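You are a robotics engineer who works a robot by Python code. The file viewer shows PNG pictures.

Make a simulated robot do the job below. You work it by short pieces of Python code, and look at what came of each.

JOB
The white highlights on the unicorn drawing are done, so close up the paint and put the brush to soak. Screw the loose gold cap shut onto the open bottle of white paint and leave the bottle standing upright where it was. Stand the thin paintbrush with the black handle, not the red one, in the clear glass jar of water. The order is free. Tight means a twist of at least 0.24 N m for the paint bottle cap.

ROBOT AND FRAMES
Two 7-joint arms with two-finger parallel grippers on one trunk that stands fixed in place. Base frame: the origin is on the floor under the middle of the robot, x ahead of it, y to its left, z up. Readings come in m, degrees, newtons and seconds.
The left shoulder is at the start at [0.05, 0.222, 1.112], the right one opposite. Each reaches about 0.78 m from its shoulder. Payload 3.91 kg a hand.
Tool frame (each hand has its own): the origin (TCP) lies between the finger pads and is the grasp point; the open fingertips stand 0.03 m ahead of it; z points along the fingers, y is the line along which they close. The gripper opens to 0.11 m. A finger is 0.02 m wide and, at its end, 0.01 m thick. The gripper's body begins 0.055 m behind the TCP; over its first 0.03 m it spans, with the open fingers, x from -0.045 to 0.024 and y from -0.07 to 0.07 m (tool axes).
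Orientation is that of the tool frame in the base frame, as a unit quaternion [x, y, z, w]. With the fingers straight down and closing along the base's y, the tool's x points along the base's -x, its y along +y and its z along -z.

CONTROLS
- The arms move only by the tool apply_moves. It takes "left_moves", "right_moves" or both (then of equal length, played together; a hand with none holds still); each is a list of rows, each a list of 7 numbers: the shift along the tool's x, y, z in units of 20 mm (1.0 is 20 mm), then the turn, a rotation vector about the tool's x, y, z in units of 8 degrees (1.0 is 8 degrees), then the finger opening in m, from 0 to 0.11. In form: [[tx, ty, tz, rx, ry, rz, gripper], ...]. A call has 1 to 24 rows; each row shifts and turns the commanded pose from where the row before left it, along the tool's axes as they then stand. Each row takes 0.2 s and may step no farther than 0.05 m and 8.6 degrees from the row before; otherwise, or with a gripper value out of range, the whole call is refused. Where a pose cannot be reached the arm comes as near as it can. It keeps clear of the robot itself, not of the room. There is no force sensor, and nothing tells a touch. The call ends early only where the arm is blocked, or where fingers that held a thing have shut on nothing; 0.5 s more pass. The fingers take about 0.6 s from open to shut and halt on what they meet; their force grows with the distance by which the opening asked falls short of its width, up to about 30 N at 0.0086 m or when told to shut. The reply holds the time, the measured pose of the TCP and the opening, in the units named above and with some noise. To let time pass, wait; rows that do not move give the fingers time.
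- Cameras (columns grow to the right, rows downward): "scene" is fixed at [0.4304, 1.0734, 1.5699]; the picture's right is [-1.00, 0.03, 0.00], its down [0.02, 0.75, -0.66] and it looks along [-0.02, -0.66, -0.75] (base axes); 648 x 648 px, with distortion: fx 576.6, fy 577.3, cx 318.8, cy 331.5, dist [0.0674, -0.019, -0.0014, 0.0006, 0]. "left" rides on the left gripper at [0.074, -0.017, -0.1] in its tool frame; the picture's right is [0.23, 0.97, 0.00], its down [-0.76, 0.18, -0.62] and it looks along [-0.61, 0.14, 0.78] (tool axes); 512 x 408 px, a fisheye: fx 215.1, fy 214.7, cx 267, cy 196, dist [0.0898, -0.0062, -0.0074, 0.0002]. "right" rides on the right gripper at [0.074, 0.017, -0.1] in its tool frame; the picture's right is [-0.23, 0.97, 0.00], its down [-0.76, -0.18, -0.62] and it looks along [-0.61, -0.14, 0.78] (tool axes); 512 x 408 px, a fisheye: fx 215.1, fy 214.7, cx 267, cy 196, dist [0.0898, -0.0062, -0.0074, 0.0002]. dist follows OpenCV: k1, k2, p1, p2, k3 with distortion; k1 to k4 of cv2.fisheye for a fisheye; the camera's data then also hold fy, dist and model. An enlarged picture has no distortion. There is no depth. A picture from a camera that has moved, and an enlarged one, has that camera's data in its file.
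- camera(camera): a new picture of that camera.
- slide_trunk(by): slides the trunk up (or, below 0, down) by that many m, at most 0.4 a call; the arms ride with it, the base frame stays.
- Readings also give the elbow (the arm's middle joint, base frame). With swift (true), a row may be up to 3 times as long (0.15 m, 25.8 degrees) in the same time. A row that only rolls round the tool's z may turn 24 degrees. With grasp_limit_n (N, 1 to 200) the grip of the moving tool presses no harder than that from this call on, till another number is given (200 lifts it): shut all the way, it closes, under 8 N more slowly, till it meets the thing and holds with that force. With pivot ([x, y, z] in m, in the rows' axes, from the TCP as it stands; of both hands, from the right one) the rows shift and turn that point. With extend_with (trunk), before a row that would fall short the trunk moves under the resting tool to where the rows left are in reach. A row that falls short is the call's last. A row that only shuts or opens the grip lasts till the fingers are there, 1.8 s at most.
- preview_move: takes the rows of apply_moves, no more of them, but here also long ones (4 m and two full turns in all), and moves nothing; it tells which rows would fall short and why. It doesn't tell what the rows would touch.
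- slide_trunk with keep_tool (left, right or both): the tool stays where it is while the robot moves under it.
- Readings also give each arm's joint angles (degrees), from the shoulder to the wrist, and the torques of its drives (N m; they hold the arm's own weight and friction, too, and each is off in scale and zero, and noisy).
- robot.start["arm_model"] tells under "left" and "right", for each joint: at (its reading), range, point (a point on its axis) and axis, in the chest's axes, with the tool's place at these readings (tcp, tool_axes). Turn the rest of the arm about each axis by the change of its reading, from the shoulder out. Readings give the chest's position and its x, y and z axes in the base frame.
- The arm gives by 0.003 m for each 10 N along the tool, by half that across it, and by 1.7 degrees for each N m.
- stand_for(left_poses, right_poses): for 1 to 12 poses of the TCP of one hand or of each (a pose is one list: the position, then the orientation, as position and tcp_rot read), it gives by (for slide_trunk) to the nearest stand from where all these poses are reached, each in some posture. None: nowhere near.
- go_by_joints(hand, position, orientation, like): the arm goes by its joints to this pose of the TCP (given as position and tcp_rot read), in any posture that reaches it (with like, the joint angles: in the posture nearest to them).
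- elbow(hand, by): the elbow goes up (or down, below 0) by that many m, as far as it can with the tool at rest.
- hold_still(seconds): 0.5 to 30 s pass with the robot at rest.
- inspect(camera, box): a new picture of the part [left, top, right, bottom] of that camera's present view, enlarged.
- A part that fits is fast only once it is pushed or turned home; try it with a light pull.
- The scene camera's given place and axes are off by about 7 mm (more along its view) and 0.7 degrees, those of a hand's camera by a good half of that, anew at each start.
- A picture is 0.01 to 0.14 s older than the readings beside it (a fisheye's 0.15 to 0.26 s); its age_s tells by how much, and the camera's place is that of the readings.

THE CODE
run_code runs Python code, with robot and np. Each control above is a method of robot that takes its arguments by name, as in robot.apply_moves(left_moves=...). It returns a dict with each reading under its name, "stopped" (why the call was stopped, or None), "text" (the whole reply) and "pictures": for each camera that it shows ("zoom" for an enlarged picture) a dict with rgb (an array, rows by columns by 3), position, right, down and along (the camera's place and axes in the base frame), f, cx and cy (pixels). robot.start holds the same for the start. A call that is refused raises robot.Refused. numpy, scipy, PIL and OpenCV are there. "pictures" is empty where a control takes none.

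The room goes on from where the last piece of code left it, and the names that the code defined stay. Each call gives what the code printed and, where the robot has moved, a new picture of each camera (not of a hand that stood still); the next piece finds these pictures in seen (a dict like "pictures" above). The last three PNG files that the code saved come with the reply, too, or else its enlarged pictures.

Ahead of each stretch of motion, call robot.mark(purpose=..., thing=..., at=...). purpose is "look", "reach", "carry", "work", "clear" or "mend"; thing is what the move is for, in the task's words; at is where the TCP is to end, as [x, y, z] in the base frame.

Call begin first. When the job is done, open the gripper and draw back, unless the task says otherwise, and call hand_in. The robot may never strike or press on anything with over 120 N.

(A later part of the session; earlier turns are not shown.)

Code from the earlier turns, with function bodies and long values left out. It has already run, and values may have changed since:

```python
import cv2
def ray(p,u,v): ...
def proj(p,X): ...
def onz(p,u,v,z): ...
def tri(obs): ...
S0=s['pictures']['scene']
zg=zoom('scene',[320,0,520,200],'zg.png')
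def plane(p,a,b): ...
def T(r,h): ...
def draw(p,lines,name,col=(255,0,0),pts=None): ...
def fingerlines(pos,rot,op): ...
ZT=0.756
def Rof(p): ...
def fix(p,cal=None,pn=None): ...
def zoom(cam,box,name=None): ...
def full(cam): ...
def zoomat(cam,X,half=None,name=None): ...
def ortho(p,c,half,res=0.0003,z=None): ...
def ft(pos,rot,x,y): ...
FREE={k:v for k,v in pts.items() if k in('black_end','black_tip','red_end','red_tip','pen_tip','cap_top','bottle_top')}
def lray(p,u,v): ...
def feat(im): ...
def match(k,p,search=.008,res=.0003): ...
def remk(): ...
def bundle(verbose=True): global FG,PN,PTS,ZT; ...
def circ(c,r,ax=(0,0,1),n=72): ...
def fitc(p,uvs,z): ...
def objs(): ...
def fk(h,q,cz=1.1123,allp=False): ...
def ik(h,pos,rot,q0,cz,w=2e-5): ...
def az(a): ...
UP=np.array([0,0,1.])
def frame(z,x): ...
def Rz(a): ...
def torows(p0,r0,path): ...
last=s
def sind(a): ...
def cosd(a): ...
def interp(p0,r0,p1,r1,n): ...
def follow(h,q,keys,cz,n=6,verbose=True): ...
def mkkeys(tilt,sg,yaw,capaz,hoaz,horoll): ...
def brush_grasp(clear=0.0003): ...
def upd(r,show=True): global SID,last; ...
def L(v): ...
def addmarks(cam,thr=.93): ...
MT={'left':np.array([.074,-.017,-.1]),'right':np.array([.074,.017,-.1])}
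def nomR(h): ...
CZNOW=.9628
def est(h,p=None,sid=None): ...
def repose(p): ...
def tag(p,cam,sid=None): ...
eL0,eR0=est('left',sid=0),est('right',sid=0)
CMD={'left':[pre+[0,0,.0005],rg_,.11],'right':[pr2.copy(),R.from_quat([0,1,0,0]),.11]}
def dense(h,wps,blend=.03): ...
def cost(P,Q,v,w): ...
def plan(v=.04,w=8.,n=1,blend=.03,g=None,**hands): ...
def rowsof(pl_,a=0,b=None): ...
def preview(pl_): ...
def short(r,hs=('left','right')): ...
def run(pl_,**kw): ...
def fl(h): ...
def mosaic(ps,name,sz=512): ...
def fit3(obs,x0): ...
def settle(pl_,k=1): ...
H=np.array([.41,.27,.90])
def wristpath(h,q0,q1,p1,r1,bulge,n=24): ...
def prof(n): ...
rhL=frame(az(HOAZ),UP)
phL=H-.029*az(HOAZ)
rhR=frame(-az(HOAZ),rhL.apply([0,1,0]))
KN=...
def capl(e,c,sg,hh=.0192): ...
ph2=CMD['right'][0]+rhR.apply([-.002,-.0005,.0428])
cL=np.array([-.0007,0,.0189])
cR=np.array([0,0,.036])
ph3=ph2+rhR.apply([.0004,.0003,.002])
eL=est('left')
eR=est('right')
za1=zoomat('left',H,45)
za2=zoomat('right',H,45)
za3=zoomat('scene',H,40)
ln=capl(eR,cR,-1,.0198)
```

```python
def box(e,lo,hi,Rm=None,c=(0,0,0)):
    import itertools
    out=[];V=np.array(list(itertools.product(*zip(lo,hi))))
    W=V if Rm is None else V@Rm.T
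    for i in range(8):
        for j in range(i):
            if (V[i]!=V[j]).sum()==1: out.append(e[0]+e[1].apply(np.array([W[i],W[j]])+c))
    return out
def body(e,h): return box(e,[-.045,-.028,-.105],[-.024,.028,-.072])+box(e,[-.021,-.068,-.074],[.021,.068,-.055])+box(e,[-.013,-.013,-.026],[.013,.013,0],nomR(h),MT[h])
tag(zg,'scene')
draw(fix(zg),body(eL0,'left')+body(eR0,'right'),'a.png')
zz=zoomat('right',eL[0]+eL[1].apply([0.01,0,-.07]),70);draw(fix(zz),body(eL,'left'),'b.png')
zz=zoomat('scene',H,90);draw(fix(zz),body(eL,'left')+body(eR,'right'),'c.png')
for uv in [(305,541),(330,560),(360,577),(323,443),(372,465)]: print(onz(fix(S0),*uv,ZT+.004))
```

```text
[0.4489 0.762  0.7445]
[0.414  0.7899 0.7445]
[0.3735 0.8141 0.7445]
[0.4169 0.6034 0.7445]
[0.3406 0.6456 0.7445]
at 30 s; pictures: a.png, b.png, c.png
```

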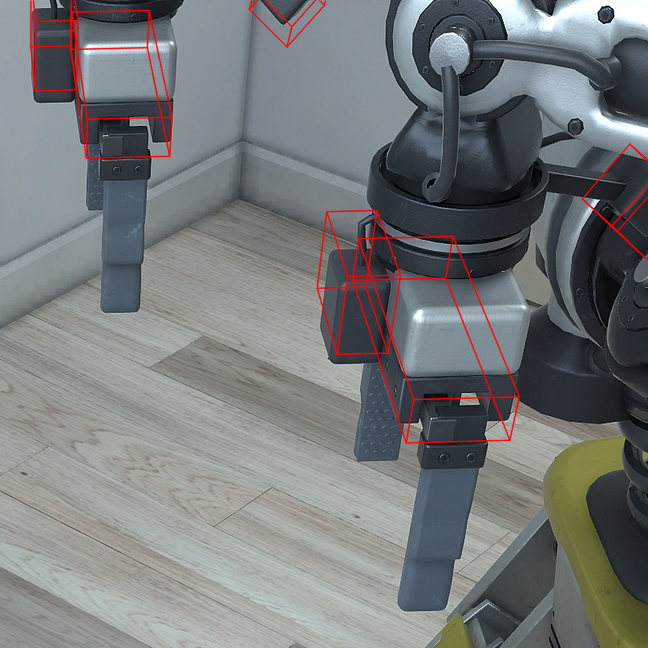

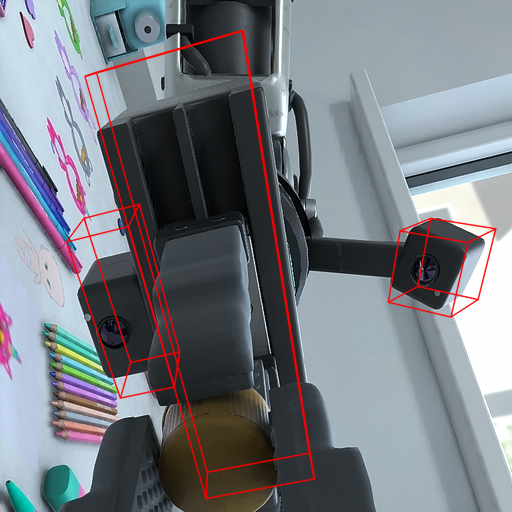

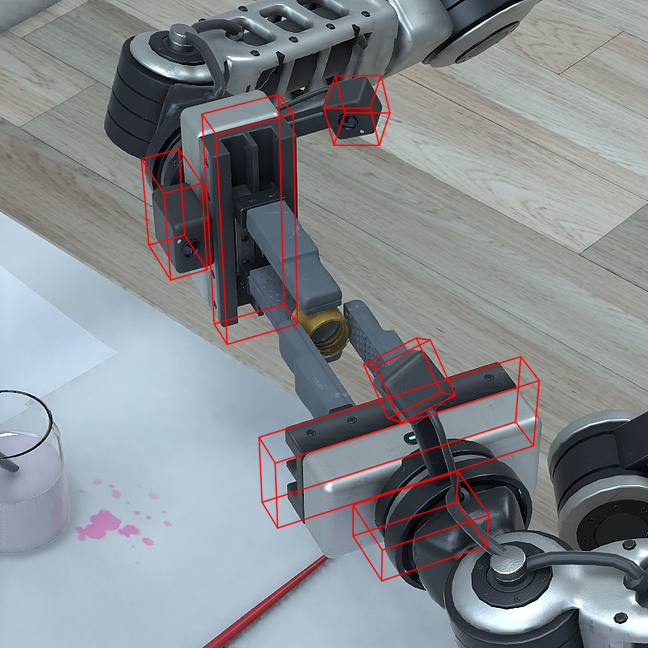

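```python
B=np.array([.5060,.8352,ZT]);BH=.088
BAZ=53.5
rb=frame(az(BAZ)*cosd(13)-UP*sind(13),UP);pb=B+[0,0,.046]-rb.apply([0,0,.016])
pbpre=pb-rb.apply([0,0,.06])
S=np.array([.44,.15,.775]) # bottle bottom while it is capped
rs=Rz(-35-BAZ)*rb;ps=S+[0,0,.046]-rs.apply([0,0,.016])
rR=frame(-UP,az(218));pRpre=S+[0,0,BH+.036+.025]
pL1=phL-rhL.apply([0,0,.025])
print(follow('right',np.array(last['right_joint angles']),[('pre',pRpre,rR)],CZNOW)[1:])
save=[list(CMD['left'])];CMD['left']=[pL1,rhL,.06]
wp=[(a+np.array([.06,-.01,.0])*4*t*(1-t),b) for t,(a,b) in zip(np.arange(1,13)/12,interp(pL1,rhL,pbpre,rb,12))]
P_=settle(plan(left=wp,right=[(pRpre,rR)],v=.045,w=8.3,blend=0))
CMD['left']=save[0]
print(len(P_['left']),preview(P_))
print([round(float(min(np.linalg.norm((p+r_.apply([0,y,.029])-B)[:2]) for y in (-.04,-.03,.03,.04))),3) for p,r_,g in P_['left'][-8:]])
seq=P_['left'][1::2]+[(pb,rb,.06),(pb+[0,0,.04],rb,0.)]+[(a,b,0.) for a,b in interp(pb+[0,0,.04],rb,ps,rs,6)]
print(preview({'left':seq}))
follow('left',np.array(last['left_joint angles']),[('',a,b) for a,b,g in seq],CZNOW,n=2)
for tot in (300,320,340):
    print(tot,robot.preview_move(right_moves=rowsof({'right':P_['right'][1::2]+[(pRpre-[0,0,.035],rR,0.)]})['right_moves']+[[0,0,0,0,0,tot/32,0]]*4)['text'])
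```

```text
pre      [0.44  0.15  0.924] [ 111.  -20.  -90.   44.  -71.   99. -152.] err 0.0015 elbow [ 0.305 -0.102  1.061] rot 91
(np.float64(196.61062880606642), np.float64(0.001471778023675681))
17 every row is in reach
[0.189, 0.155, 0.121, 0.091, 0.067, 0.055, 0.055, 0.055]
every row is in reach
           [0.418 0.361 0.891] [  87.   97. -100.  101.    7.   53. -105.] err 0.0 elbow [0.031 0.52  0.96 ] rot 12
           [0.449 0.419 0.878] [  86.   98. -101.   98.   12.   42. -107.] err 0.0 elbow [0.026 0.52  0.961] rot 16
           [0.472 0.479 0.864] [  87.   99. -103.   96.   20.   29. -112.] err 0.0 elbow [0.023 0.519 0.959] rot 16
           [0.486 0.54  0.851] [  95.   99. -111.   93.   35.   15. -126.] err 0.0 elbow [0.025 0.519 0.953] rot 16
           [0.491 0.602 0.838] [ 136.  102. -144.   90.   -1.   -2.  -94.] err 0.001 elbow [0.026 0.516 0.914] rot 16
           [0.487 0.666 0.825] [ 128.   95. -144.   84.  -19.  -17.  -65.] err 0.0001 elbow [0.05  0.52  0.942] rot 16
           [0.475 0.731 0.812] [ 119.   86. -144.   74.   -9.  -28.  -61.] err 0.0 elbow [0.087 0.518 0.964] rot 16
           [0.462 0.776 0.804] [ 110.   79. -143.   64.    0.  -33.  -60.] err 0.0 elbow [0.118 0.513 0.971] rot 11
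           [0.497 0.823 0.79 ] [  85.   62. -136.   28.    1.  -14.  -41.] err 0.0 elbow [0.2   0.479 0.935] rot 0
           [0.497 0.823 0.83 ] [  98.   65. -144.   35.   11.  -15.  -54.] err 0.0 elbow [0.187 0.487 0.966] rot 0
           [0.485 0.712 0.829] [ 120.   88. -139.   77.   -3.  -26.  -75.] err 0.0 elbow [0.077 0.519 0.961] rot 15
           [0.474 0.601 0.828] [ 119.  100. -131.  100.   -2.  -26.  -90.] err 0.0 elbow [0.022 0.518 0.933] rot 15
           [0.462 0.491 0.827] [ 116.  105. -130.  116.   -3.  -24.  -95.] err 0.0 elbow [0.001 0.514 0.925] rot 15
           [0.45  0.38  0.826] [ 115.  103. -133.  128.   -8.  -23.  -93.] err 0.0 elbow [0.009 0.516 0.928] rot 15
           [0.439 0.27  0.826] [ 116.   92. -139.  135.  -20.  -25.  -81.] err 0.0 elbow [0.061 0.52  0.951] rot 15
           [0.427 0.159 0.825] [ 107.   72. -134.  138.  -29.  -32.  -69.] err 0.0 elbow [0.154 0.501 0.981] rot 15
300 every row is in reach
320 every row is in reach
340 right hand would fall short: row 13 (row 13: the arm would meet the robot's body; short by 0.0 m and 10.0 degrees; another posture of the arm reaches the last pose; with extend_with the robot looks for a place from which the rows are in reach)
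at 30 s; pictures: scene
```

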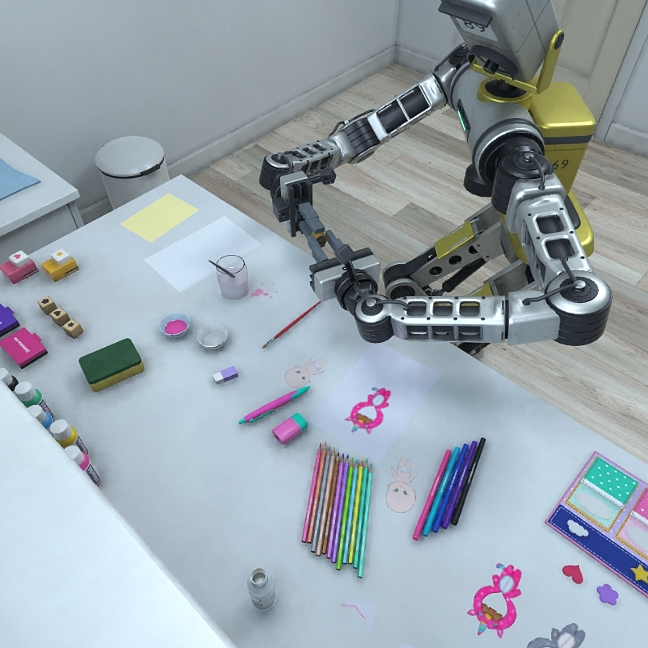

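```python
S=np.array([.47,.115,.775]);ps=S+[0,0,.046]-rs.apply([0,0,.016])
rR=frame(-UP,az(220));pRpre=S+[0,0,BH+.036+.025]
robot.mark(purpose='clear',thing='gold cap',at=L(pL1))
run({'left':[(phL,rhL,.04),(phL-rhL.apply([0,0,.008]),rhL,.05),(pL1,rhL,.06)]})
print(last['right_opening'])
assert last['right_opening']>.02
eL=est('left');eR=est('right')
zk1=zoomat('left',H,40);zk2=zoomat('right',H,45);zk3=zoomat('scene',H,40);eRk=eR
ln=capl(eR,cR,-1,.0198)
mosaic([draw(fix(z),ln,None) for z in (zk1,zk2,zk3)],'a.png')
q0=np.array(last['left_joint angles'])
qb,e=ik('left',pbpre,rb,np.array([90,79,-112,64,-20,-30,-70.]),CZNOW);print(qb,e)
wp=wristpath('left',q0,qb,pbpre,rb,[.085,-.015,0])
P_=settle(plan(left=wp,right=[(pRpre,rR)],v=.045,w=8.3,blend=0))
t1=preview(P_);t2=preview({'left':P_['left']+[(pb,rb,.06)]});print(len(P_['left']),t1,t2)
cl_=[round(float(min(np.linalg.norm((p+r_.apply([0,y,.029])-B)[:2]) for y in (-.04,-.03,.03,.04))),3) for p,r_,g in P_['left']];print(cl_)
for w in wp[::3]: print(w[0],w[2].round())
```

```text
t 31.5 stopped None chest [0.0003, 0.0005, 0.9611]
  left [0.3891, 0.3215, 0.9005] d [-0.6712  1.4321  0.5   ] rot err [-0.09  0.16  0.08] open 0.0606 q [86.8, 96.5, -98.7, 105.0, 4.0, 60.0, -103.1] tau [4.38, 0.5, 6.11, -0.19, 0.71, 0.3, 0.01] elbow [0.0377, 0.5199, 0.9615]
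{"left joints allow a turn about the tool's z of": [70.0, -280.0]}
0.0246
[  88.1607   82.2561 -113.2642   63.9482    0.1606  -32.7285  -68.4292] 5.384711559129679e-06
18 every row is in reach every row is in reach
[0.517, 0.486, 0.453, 0.42, 0.387, 0.353, 0.319, 0.284, 0.25, 0.214, 0.179, 0.144, 0.111, 0.081, 0.06, 0.053, 0.055, 0.055]
[0.4064 0.3367 0.896 ] [  87.   96.  -99.  103.    4.   56. -102.]
[0.449  0.3877 0.8839] [  88.   96. -100.   99.    3.   45.  -97.]
[0.4811 0.4406 0.8719] [  89.   95. -101.   95.    3.   33.  -93.]
[0.5025 0.4953 0.8598] [  90.   94. -102.   91.    2.   21.  -89.]
[0.5133 0.552  0.8478] [  90.   93. -104.   88.    2.   10.  -84.]
[0.5134 0.6105 0.8357] [  91.   92. -105.   84.    1.   -2.  -80.]
[0.503  0.6709 0.8237] [  91.   90. -108.   79.    1.  -13.  -76.]
[0.4819 0.7331 0.8116] [  90.   86. -111.   72.    0.  -25.  -71.]
at 31 s; pictures: scene, left, a.png
```

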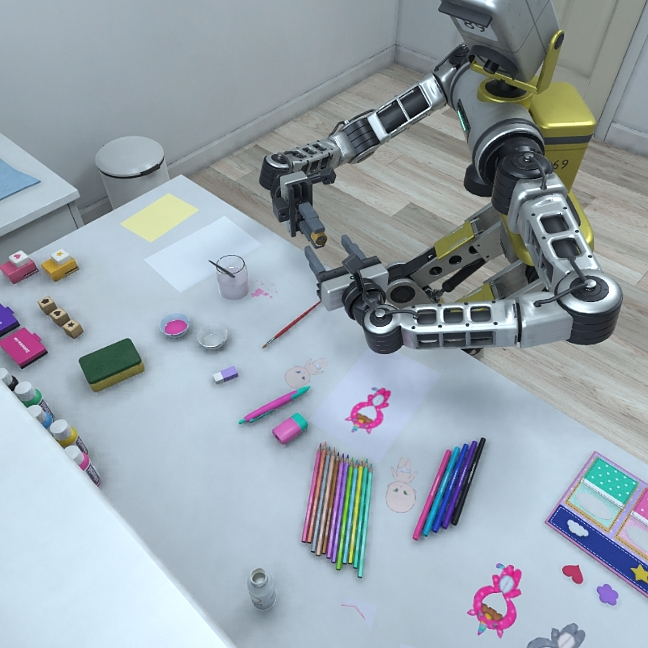

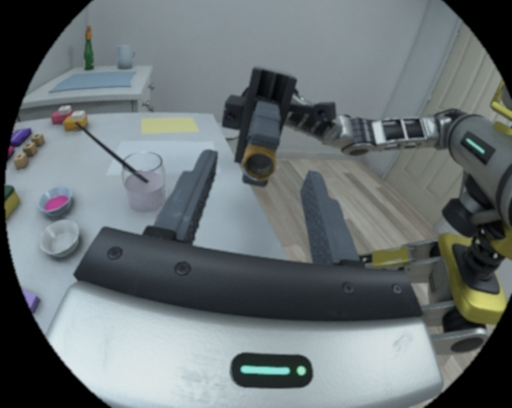

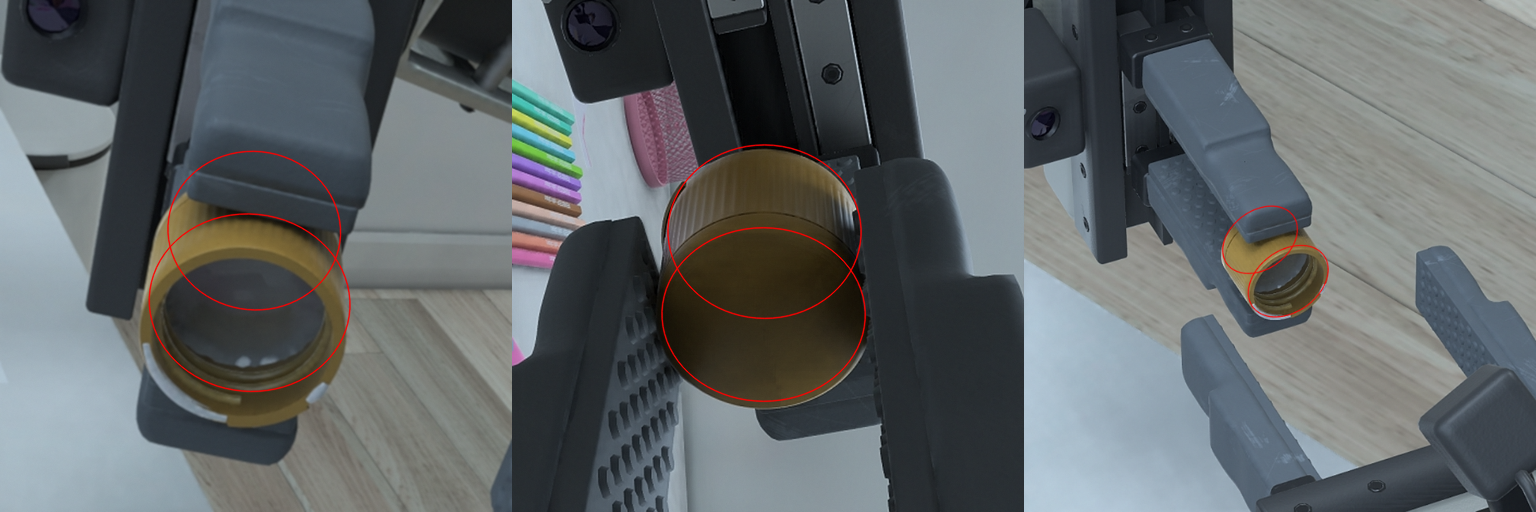

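```python
robot.mark(purpose='reach',thing='bottle of white paint',at=L(pb))
run(P_)
eL=est('left');eR=est('right');print(eL[0]-CMD['left'][0],eR[0]-CMD['right'][0])
def botl(b,a=UP): return [circ(b+a*BH,.0097,a),circ(b+a*.002,.0167,a),circ(b+a*.066,.0167,a)]
zb3=zoomat('left',B+[0,0,.05],65);draw(fix(zb3),botl(B),'a.png')
zz=zoomat('scene',B+[-.03,-.03,.05],80);draw(fix(zz),botl(B)+fl('left'),'b.png')
```

```text
t 35.5 stopped None chest [0.0003, 0.0005, 0.9619]
  left [0.4608, 0.7762, 0.8017] d [-1.1521  0.5273 -1.9089] rot err [-0.25 -0.02  0.09] open 0.0606 q [93.3, 82.3, -119.5, 64.4, 0.6, -33.0, -67.3] tau [6.81, -1.86, 5.12, -2.24, -0.59, -0.24, 0.01] elbow [0.1076, 0.5137, 0.9565]
  right [0.4701, 0.1138, 0.9238] d [ 0.1 -1.2 -0.2] rot err [-0.22 -0.08  0.24] open 0.0246 q [106.3, -15.8, -82.4, 43.7, -81.3, 103.5, -158.6] tau [13.77, 4.17, 4.13, -0.23, -0.06, -0.01, 0.01] elbow [0.3183, -0.1193, 1.0435]
{"left joints allow a turn about the tool's z of": [110.0, -240.0], "right joints allow a turn about the tool's z of": [330.0, -10.0]}
[-0.0017  0.0003 -0.0024] [-0.0002 -0.0009 -0.0007]
at 36 s; pictures: scene, right, left, a.png, b.png
```

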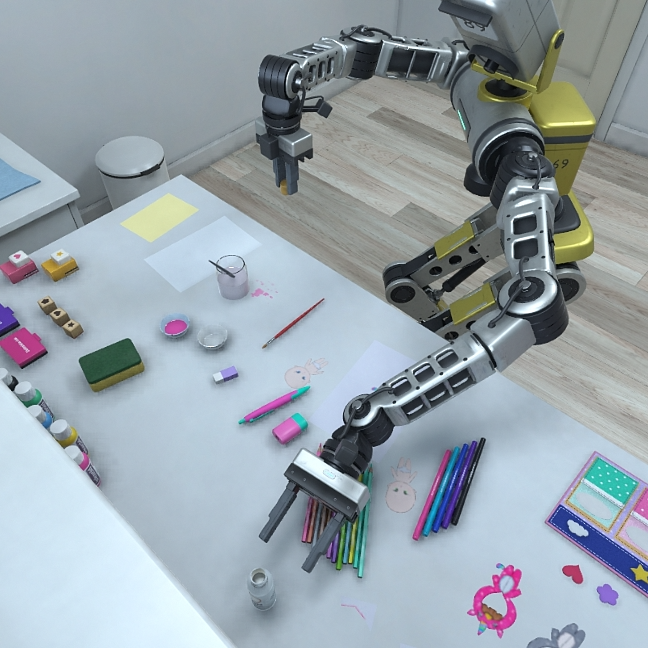

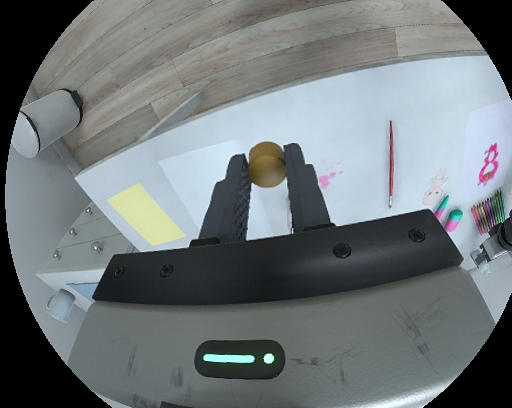

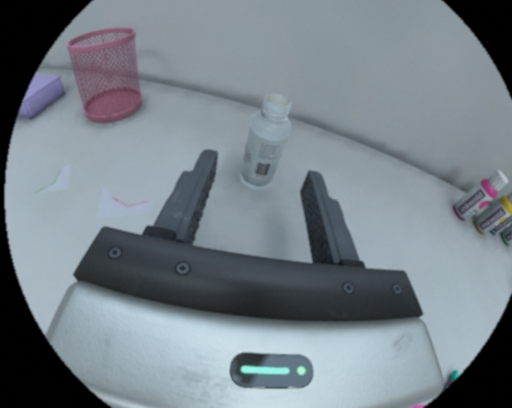

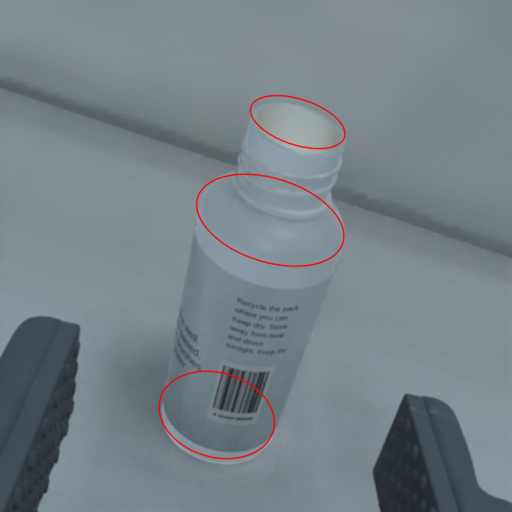

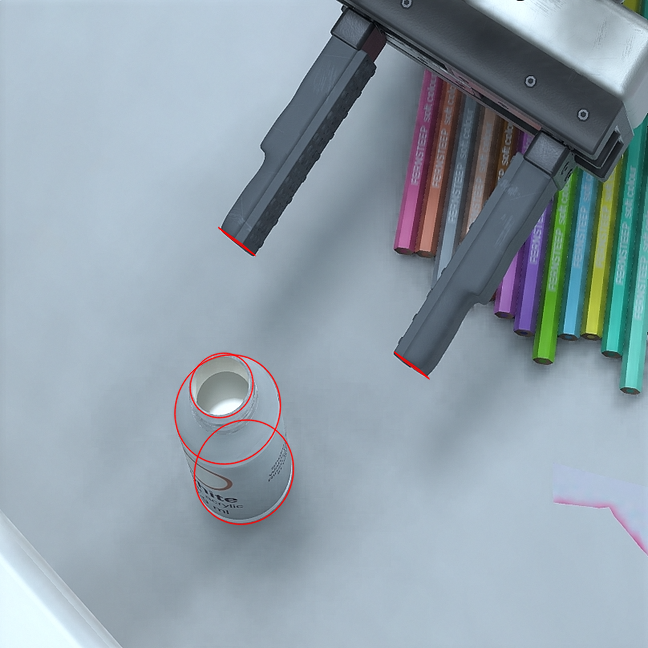

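```python
addmarks('right');FREE['bottle_top']+=[(zb3,297.5,123)]
pb2=pb+[.0013,-.0003,.002]
run(settle(plan(left=[(pb2,rb)],v=.018)))
eL=est('left');print(eL[0]-pb,eL[1].inv().apply(B+[0,0,.046]-eL[0]))
zb4=zoomat('left',B+[0,0,.055],80);draw(fix(zb4),botl(B),'a.png')
assert abs(eL[1].inv().apply(B+[0,0,.046]-eL[0])[1])<.002
run({'left':[(pb2,rb,0.)]},grasp_limit_n=25)
eL=est('left');eLgrasp=eL
zb5=zoomat('left',B+[0,0,.055],80);draw(fix(zb5),botl(B),'b.png')
zz=zoomat('scene',B+[0,0,.05],50);draw(fix(zz),botl(B),'c.png')
```

```text
mount [ 0.0739  0.0176 -0.0996]
splash 0.824; doll1 0.962; uni 0.997; 
t 36.9 stopped None chest [0.0004, 0.0005, 0.9619]
  left [0.4971, 0.8228, 0.7926] d [-0.9268  0.4321  0.4881] rot err [-0.35  0.02  0.2 ] open 0.0606 q [80.2, 64.2, -118.9, 28.3, 2.9, -14.3, -56.5] tau [9.46, 2.2, 2.16, -3.82, -0.15, -0.5, -0.01] elbow [0.1921, 0.4795, 0.9296]
{"left joints allow a turn about the tool's z of": [140.0, -360.0]}
[0.0008 0.0001 0.0018] [-0.0018 -0.0005  0.0159]
t 38.0 stopped None chest [0.0003, 0.0005, 0.9619]
  left [0.4971, 0.8228, 0.7926] d [-0.9268  0.4321  0.4881] rot err [0.02 0.03 0.32] open 0.0321 q [79.8, 64.1, -118.4, 28.3, 1.7, -14.6, -55.7] tau [9.22, 1.99, 2.26, -4.03, -0.28, -0.52, 0.01] elbow [0.1933, 0.4828, 0.9269]
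{"left joints allow a turn about the tool's z of": [140.0, -360.0]}
at 38 s; pictures: scene, left, a.png, b.png, c.png
```

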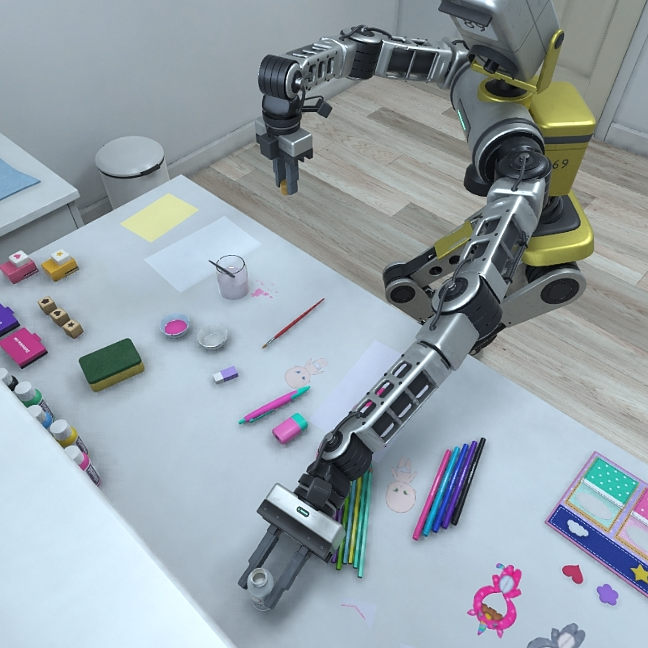

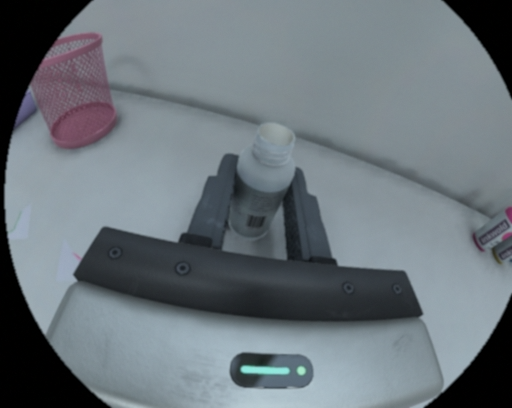

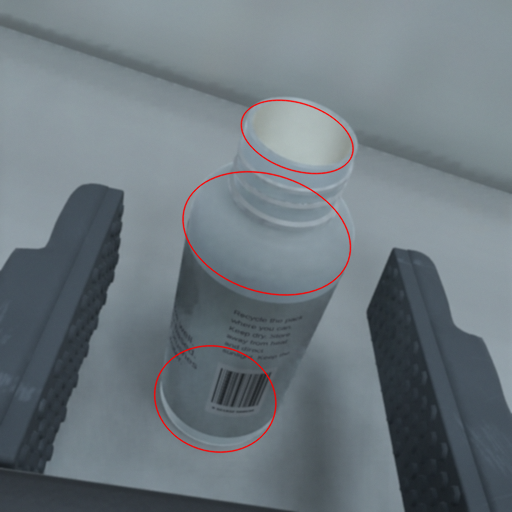

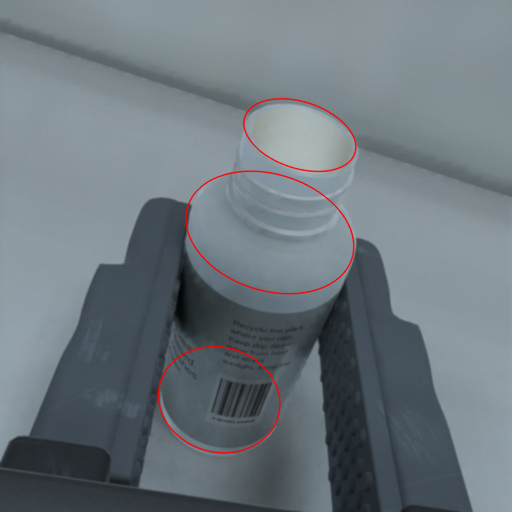

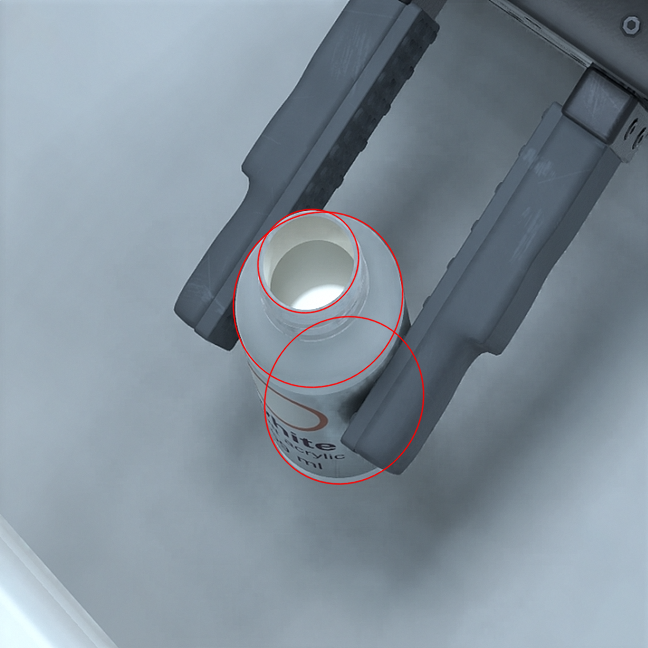

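```python
bT=eLgrasp[1].inv().apply(B-eLgrasp[0]);aT=eLgrasp[1].inv().apply(UP);print(bT,aT);bT[1]=0;aT[1]=0;aT/=np.linalg.norm(aT)
eR=est('right');capw=eR[0]+eR[1].apply([-.0004,-.0002,.036]);print(capw)
S=np.array([*capw[:2],.775])
ps=S-rs.apply(bT)
rm=Rz(-34)*rb
P_=plan(left=[(pb2+[-.002,-.003,.045],rb),(np.array([.515,.54,.788])-rm.apply(bT),rm),(ps,rs)],v=.036,blend=.04)
P_=settle(P_)
print(len(P_['left']),preview(P_))
for p,r_,g in P_['left']: print(p+r_.apply(bT),end=' ')
for roll in (-150,40): print(robot.preview_move(left_moves=rowsof({'left':P_['left'][:-1]})['left_moves']+[[0,0,0,0,0,roll/8,0]])['text'])
```

```text
[-0.0464 -0.0006  0.0261] [ 0.9745  0.0009 -0.2244]
[0.4702 0.1142 0.8874]
23 every row is in reach
[0.5062 0.8333 0.7566] [0.5059 0.8124 0.7821] [0.5071 0.7771 0.7864] [0.5085 0.7411 0.7866] [0.5098 0.7051 0.7869] [0.5111 0.669  0.7871] [0.5123 0.6328 0.7874] [0.5134 0.5966 0.7876] [0.5141 0.5604 0.7878] [0.5131 0.5241 0.7874] [0.5102 0.4879 0.7864] [0.5068 0.4517 0.7853] [0.5033 0.4155 0.7842] [0.4997 0.3793 0.7831] [0.4959 0.343  0.782 ] [0.4921 0.3068 0.7809] [0.4882 0.2706 0.7798] [0.4842 0.2345 0.7787] [0.4801 0.1983 0.7776] [0.4759 0.1622 0.7765] [0.4719 0.1282 0.7754] [0.4702 0.1142 0.775 ] [0.4702 0.1142 0.775 ] every row is in reach
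every row is in reach
at 38 s; pictures: scene
```

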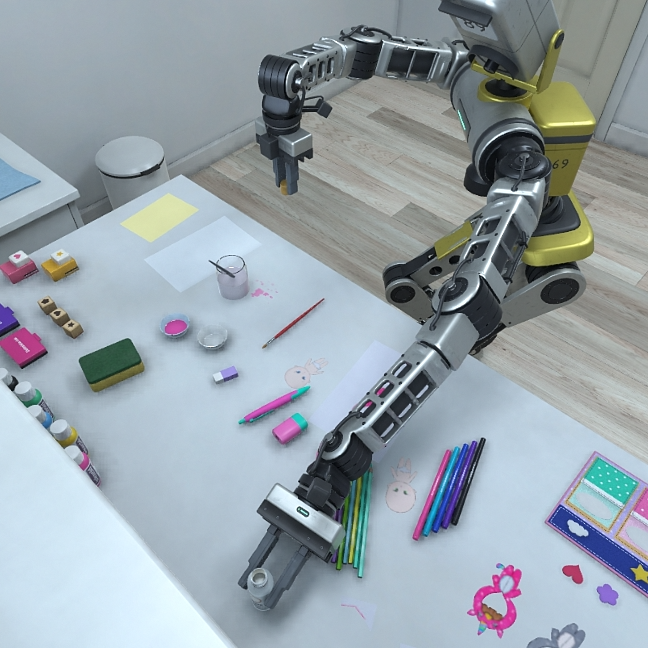

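```python
def prof(n):
    return np.minimum(1,np.minimum(np.arange(n)+.7,np.arange(n)[::-1]+.5)/3.) if n>2 else np.ones(n)
P_=settle(plan(left=[(pb2+[-.002,-.003,.045],rb),(np.array([.515,.54,.788])-rm.apply(bT),rm),(ps,rs)],v=.0375,blend=.04))
print(len(P_['left']));assert len(P_['left'])<=24
robot.mark(purpose='carry',thing='bottle of white paint',at=L(ps))
run(P_)
cR=np.array([-.0004,-.0002,.036])
def look(hl=50,hs=32,hr=55):
    global eL,eR,zL,zR,zS,mouth,capw
    eL=est('left');eR=est('right')
    a=eL[1].apply(aT);b=eL[0]+eL[1].apply(bT);mouth=b+a*BH;capw=eR[0]+eR[1].apply(cR)
    print('mouth',mouth,'axis',a,'cap',capw,'axis',-eR[1].apply([0,0,1]),'cap-mouth mm',(capw-mouth)*1000)
    ln=botl(b,a)+capl(eR,cR,-1,.0198);m=(mouth+capw)/2
    zL=zoomat('left',m,hl);zR=zoomat('right',m,hr);zS=zoomat('scene',m,hs)
    return ln
ln=look(65)
draw(fix(zL),ln,'a.png');draw(fix(zR),ln,'b.png');draw(fix(zS),ln,'c.png');
```

```text
24
t 42.9 stopped None chest [0.0003, 0.0005, 0.9616]
  left [0.459, 0.1255, 0.8261] d [1.0297 2.7378 0.016 ] rot err [ 0.04  0.19 -0.13] open 0.0321 q [96.2, 63.2, -119.0, 132.2, -18.6, -34.6, -75.3] tau [8.55, -0.64, 5.79, 0.76, -0.73, -0.15, -0.01] elbow [0.1992, 0.4787, 0.969]
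{"left joints allow a turn about the tool's z of": [120.0, -360.0]}
mouth [0.472  0.1164 0.8629] axis [0.0041 0.0008 1.    ] cap [0.4704 0.1141 0.8877] axis [-0.      0.0021  1.    ] cap-mouth mm [-1.5665 -2.2356 24.8479]
at 43 s; pictures: scene, left, a.png, b.png, c.png
```

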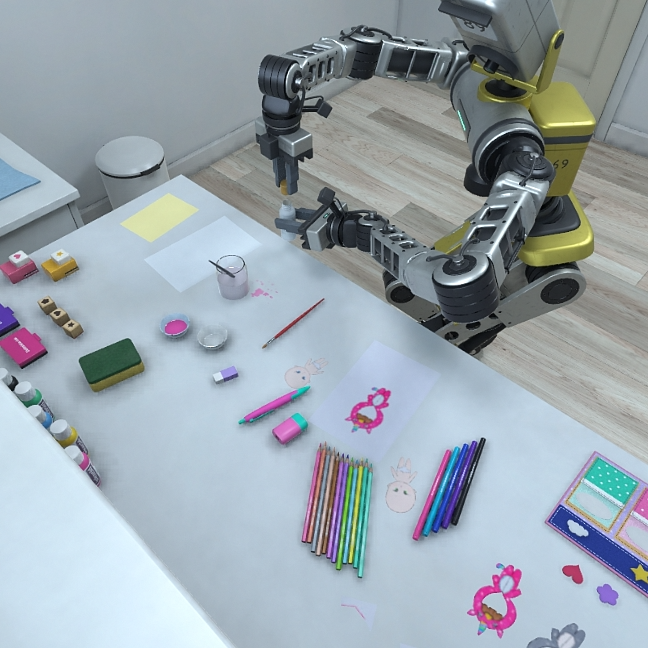

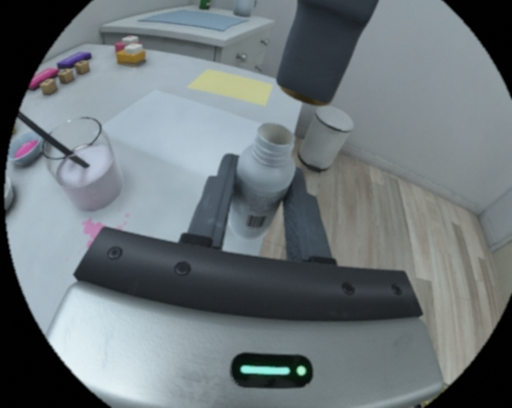

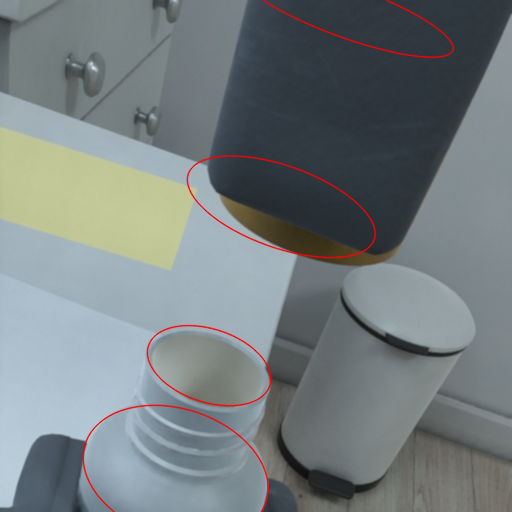

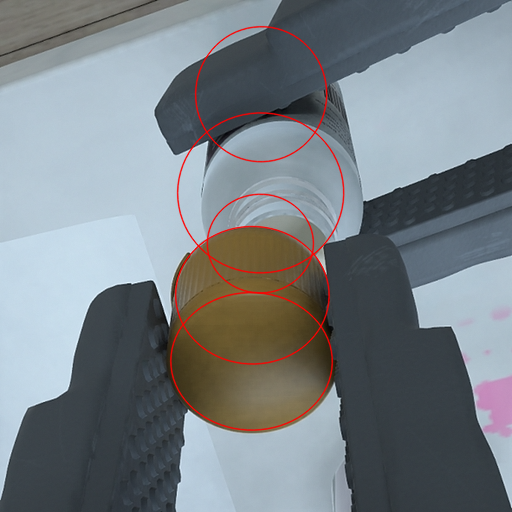

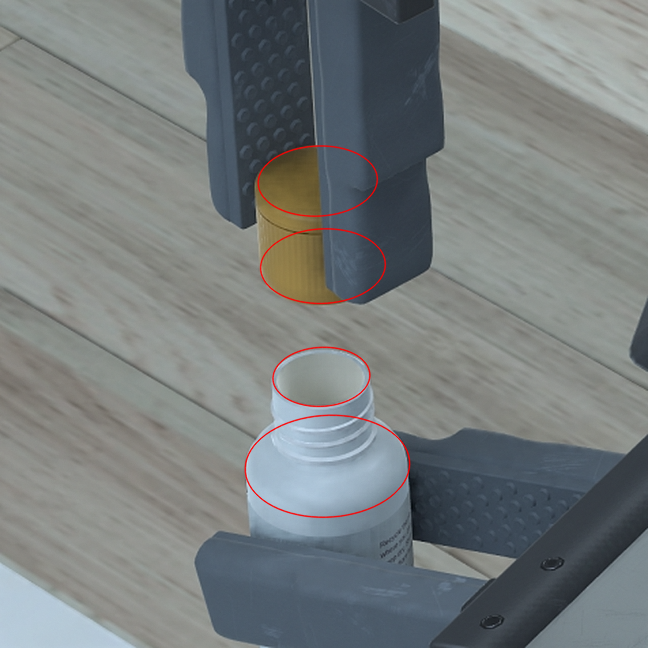

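```python
r=upd(robot.hold_still(seconds=.5),False);short(r)
ln=look(65)
draw(fix(zL),ln,'a.png');draw(fix(zR),ln,'b.png');draw(fix(zS),ln,'c.png');
```

```text
t 43.4 stopped None chest [0.0003, 0.0005, 0.9616]
  left [0.4588, 0.1257, 0.826] d [ 0.8297  2.9378 -0.084 ] rot err [ 0.04  0.19 -0.13] open 0.0321 q [96.1, 63.3, -118.9, 132.2, -18.6, -34.5, -75.3] tau [8.88, -0.5, 5.57, 0.87, -0.63, -0.26, -0.02] elbow [0.1992, 0.4787, 0.969]
  right [0.4703, 0.1137, 0.9238] d [ 0.3 -1.3 -0.2] rot err [-0.11 -0.04  0.24] open 0.0246 q [106.4, -15.8, -82.3, 43.6, -81.3, 103.5, -158.6] tau [13.97, 3.76, 3.7, 0.21, -0.09, 0.04, 0.08] elbow [0.3183, -0.1193, 1.0435]
mouth [0.4718 0.1166 0.8628] axis [0.0042 0.0008 1.    ] cap [0.4704 0.1141 0.8877] axis [0.0001 0.0021 1.    ] cap-mouth mm [-1.4119 -2.4923 24.907 ]
at 43 s; pictures: scene, a.png, b.png, c.png
```

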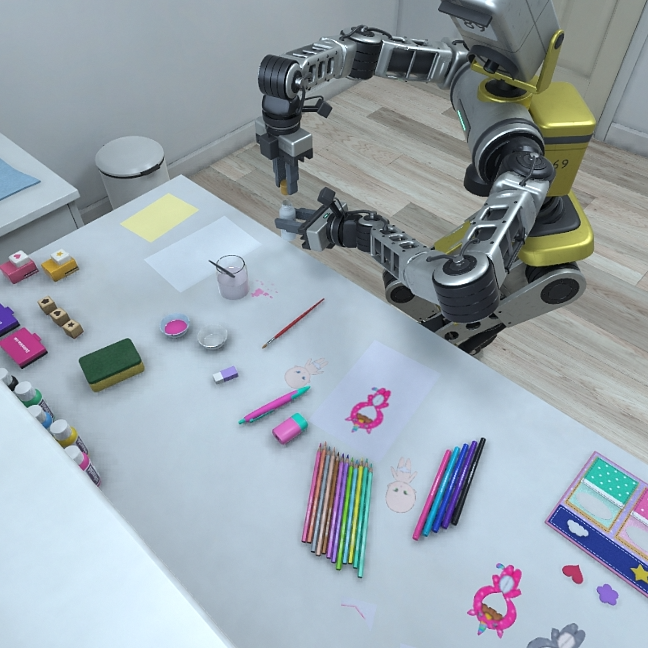

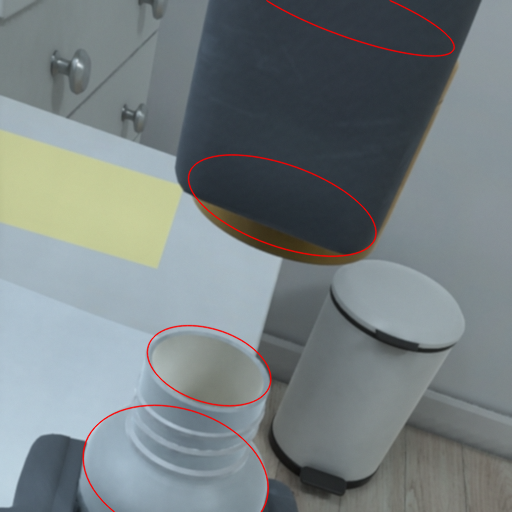

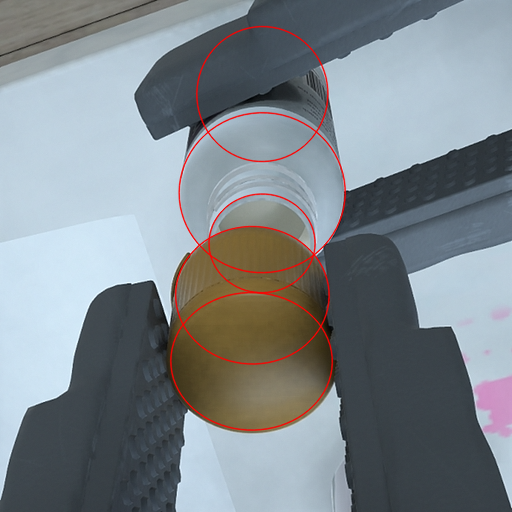

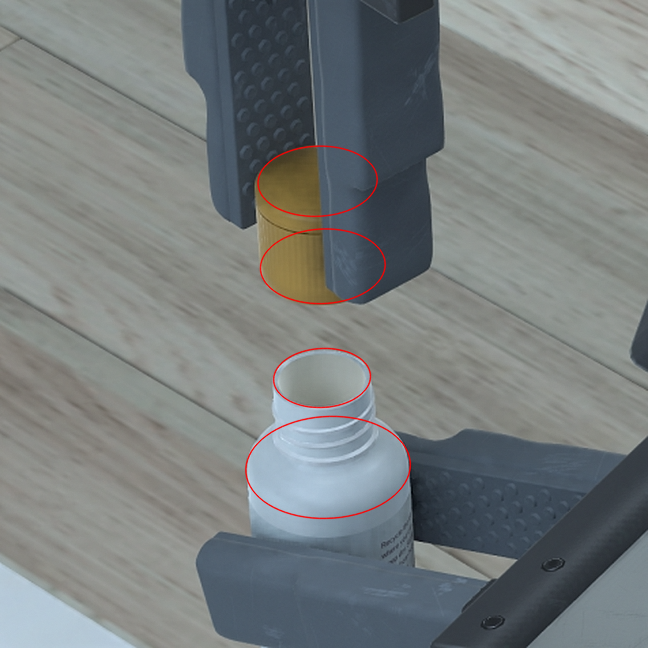

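```python
zS0,zL0_,zR0_=zS,zL,zR;tau0=(last['left_joint torques'],last['right_joint torques'])
pR1=pRpre+[.0011,.0025,-.023]
robot.mark(purpose='carry',thing='gold cap',at=L(pR1-[0,0,.011]))
run(settle(plan(right=[(pR1,rR)],v=.01),2))
ln=look(55)
draw(fix(zL),ln,'a.png');draw(fix(zR),ln,'b.png');draw(fix(zS),ln,'c.png');
```

```text
t 44.7 stopped None chest [0.0003, 0.0005, 0.9616]
  right [0.4701, 0.1175, 0.9003] d [-1.  -0.  -0.7] rot err [-0.11 -0.04  0.24] open 0.0246 q [103.9, -15.3, -83.6, 45.8, -82.2, 101.3, -157.5] tau [13.59, 3.97, 4.12, 0.55, -0.09, -0.03, 0.17] elbow [0.3266, -0.1265, 1.0314]
{"right joints allow a turn about the tool's z of": [330.0, -10.0]}
mouth [0.4719 0.1167 0.8628] axis [0.0042 0.0008 1.    ] cap [0.4707 0.1166 0.8641] axis [0.0001 0.002  1.    ] cap-mouth mm [-1.2295 -0.0748  1.3292]
at 45 s; pictures: scene, right, a.png, b.png, c.png
```

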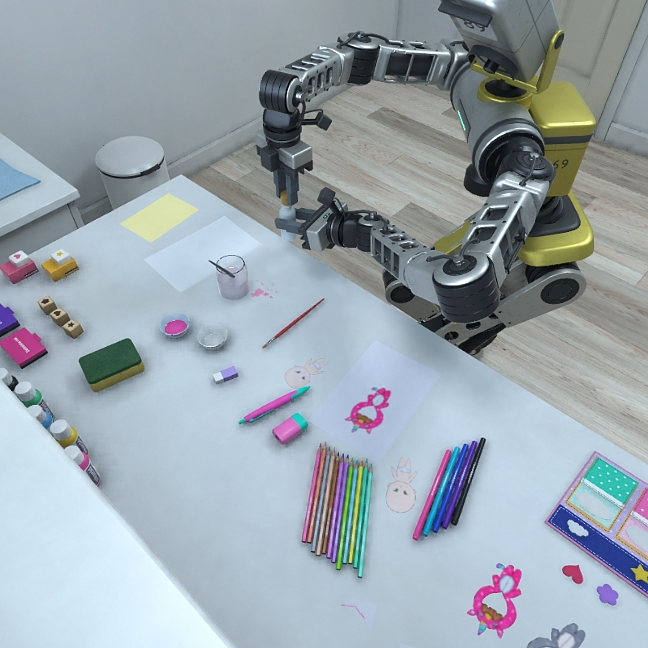

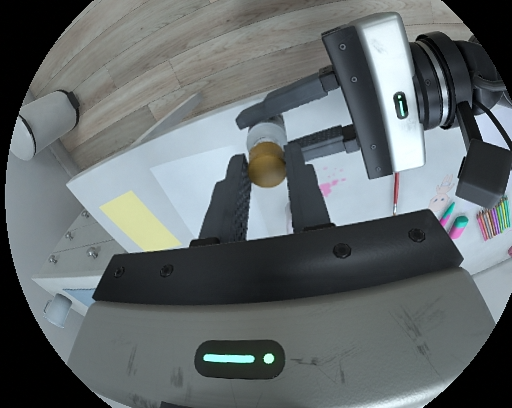

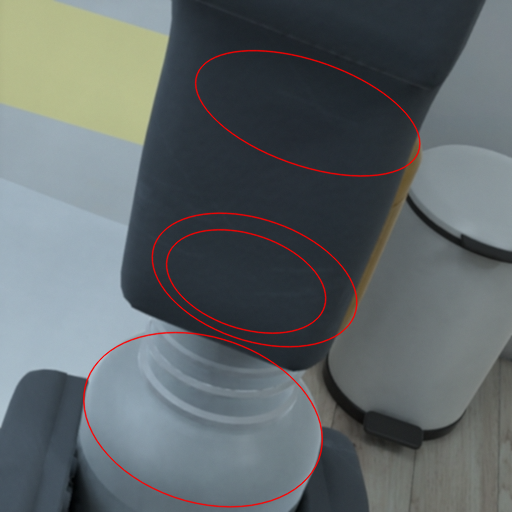

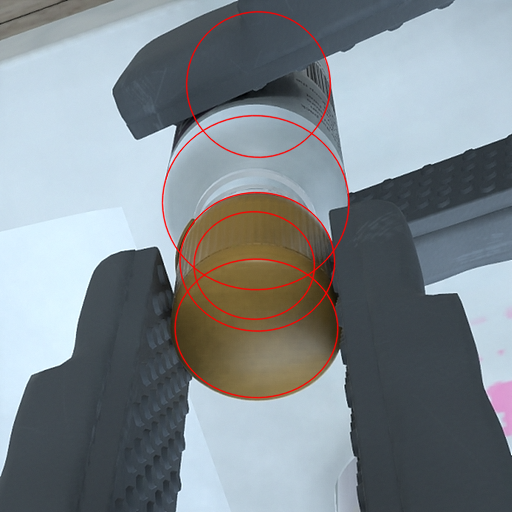

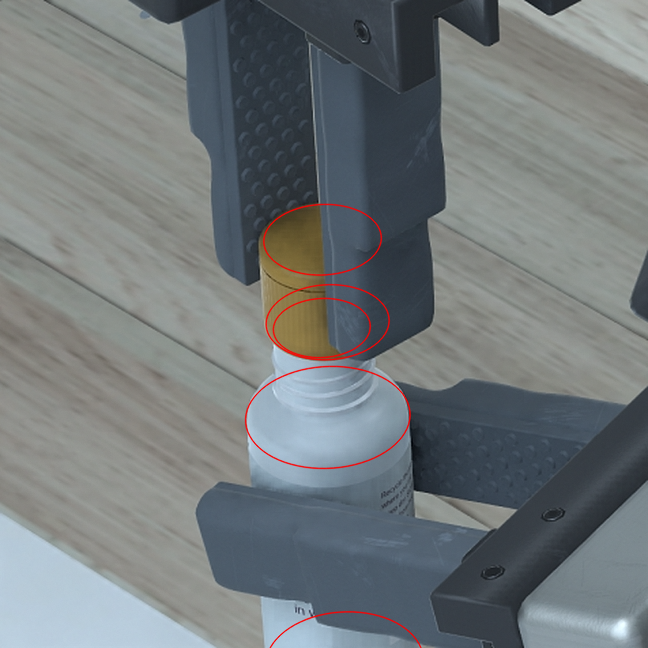

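```python
u,v=proj(fix(S0),mouth)[0];SBOX=[u-32,v-32,u+32,v+32]
ref=zoom('scene',SBOX)
def track(a,b,boxx,sr=70):
    x0,y0,x1,y1=boxx;ga=cv2.GaussianBlur(a['rgb'].astype(np.float32),(0,0),1);gb=cv2.GaussianBlur(b['rgb'].astype(np.float32),(0,0),1)
    X0,Y0=max(0,x0-sr),max(0,y0-sr)
    m=cv2.matchTemplate(gb[Y0:y1+sr,X0:x1+sr],ga[y0:y1,x0:x1],cv2.TM_CCOEFF_NORMED);_,sc,_,(j,i)=cv2.minMaxLoc(m)
    try:
        dj=.5*(m[i,j-1]-m[i,j+1])/(m[i,j-1]-2*m[i,j]+m[i,j+1]);di=.5*(m[i-1,j]-m[i+1,j])/(m[i-1,j]-2*m[i,j]+m[i+1,j])
    except IndexError: dj=di=0
    return np.array([X0+j+dj-x0,Y0+i+di-y0]),round(sc,3)
pxmm=np.diff(proj(fix(ref),[mouth,mouth-[.001,0,.001]]),axis=0)[0];print(pxmm)
LF=(185,470,300,600);RF=(180,90,250,280)
pR2=pR1+[.0006,0,-.0103]
run(settle(plan(right=[(pR1+[.0006,0,-.001],rR),(pR2,rR)],v=.004,blend=0),2));short(last,['left'])
now=zoom('scene',SBOX,'c.png')
print('left finger',track(ref,now,LF)[0]/pxmm,'right finger',track(ref,now,RF)[0]/pxmm)
ln=look(55);draw(fix(zL),[],'a.png');draw(fix(zR),ln,'b.png');
```

```text
[5.2476 3.9711]
t 46.2 stopped None chest [0.0003, 0.0005, 0.9616]
  right [0.4706, 0.1167, 0.8888] d [-1.1 -0.8 -1.9] rot err [-0.15  0.07  0.13] open 0.0246 q [102.7, -15.0, -84.1, 46.5, -82.7, 100.3, -157.2] tau [14.09, 2.63, 4.25, 0.1, -0.13, -0.11, 0.08] elbow [0.3283, -0.1288, 1.0258]
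{"right joints allow a turn about the tool's z of": [330.0, -10.0]}
t 46.2 stopped None chest [0.0003, 0.0005, 0.9616]
  left [0.459, 0.126, 0.8264] d [1.0297 3.2378 0.316 ] rot err [-0.18  0.1  -0.27] open 0.0321 q [96.0, 63.4, -118.8, 132.2, -18.8, -34.5, -75.1] tau [8.27, -1.77, 5.29, 1.15, -0.71, -0.09, -0.02] elbow [0.1999, 0.4779, 0.9675]
{"right joints allow a turn about the tool's z of": [330.0, -10.0]}
left finger [-0.2126 -0.2017] right finger [-0.4098 11.5169]
mouth [0.4716 0.1171 0.863 ] axis [0.003  0.0031 1.    ] cap [0.4717 0.1166 0.8535] axis [0.0026 0.0019 1.    ] cap-mouth mm [ 0.0624 -0.4062 -9.533 ]
at 46 s; pictures: scene, right, c.png, a.png, b.png
```

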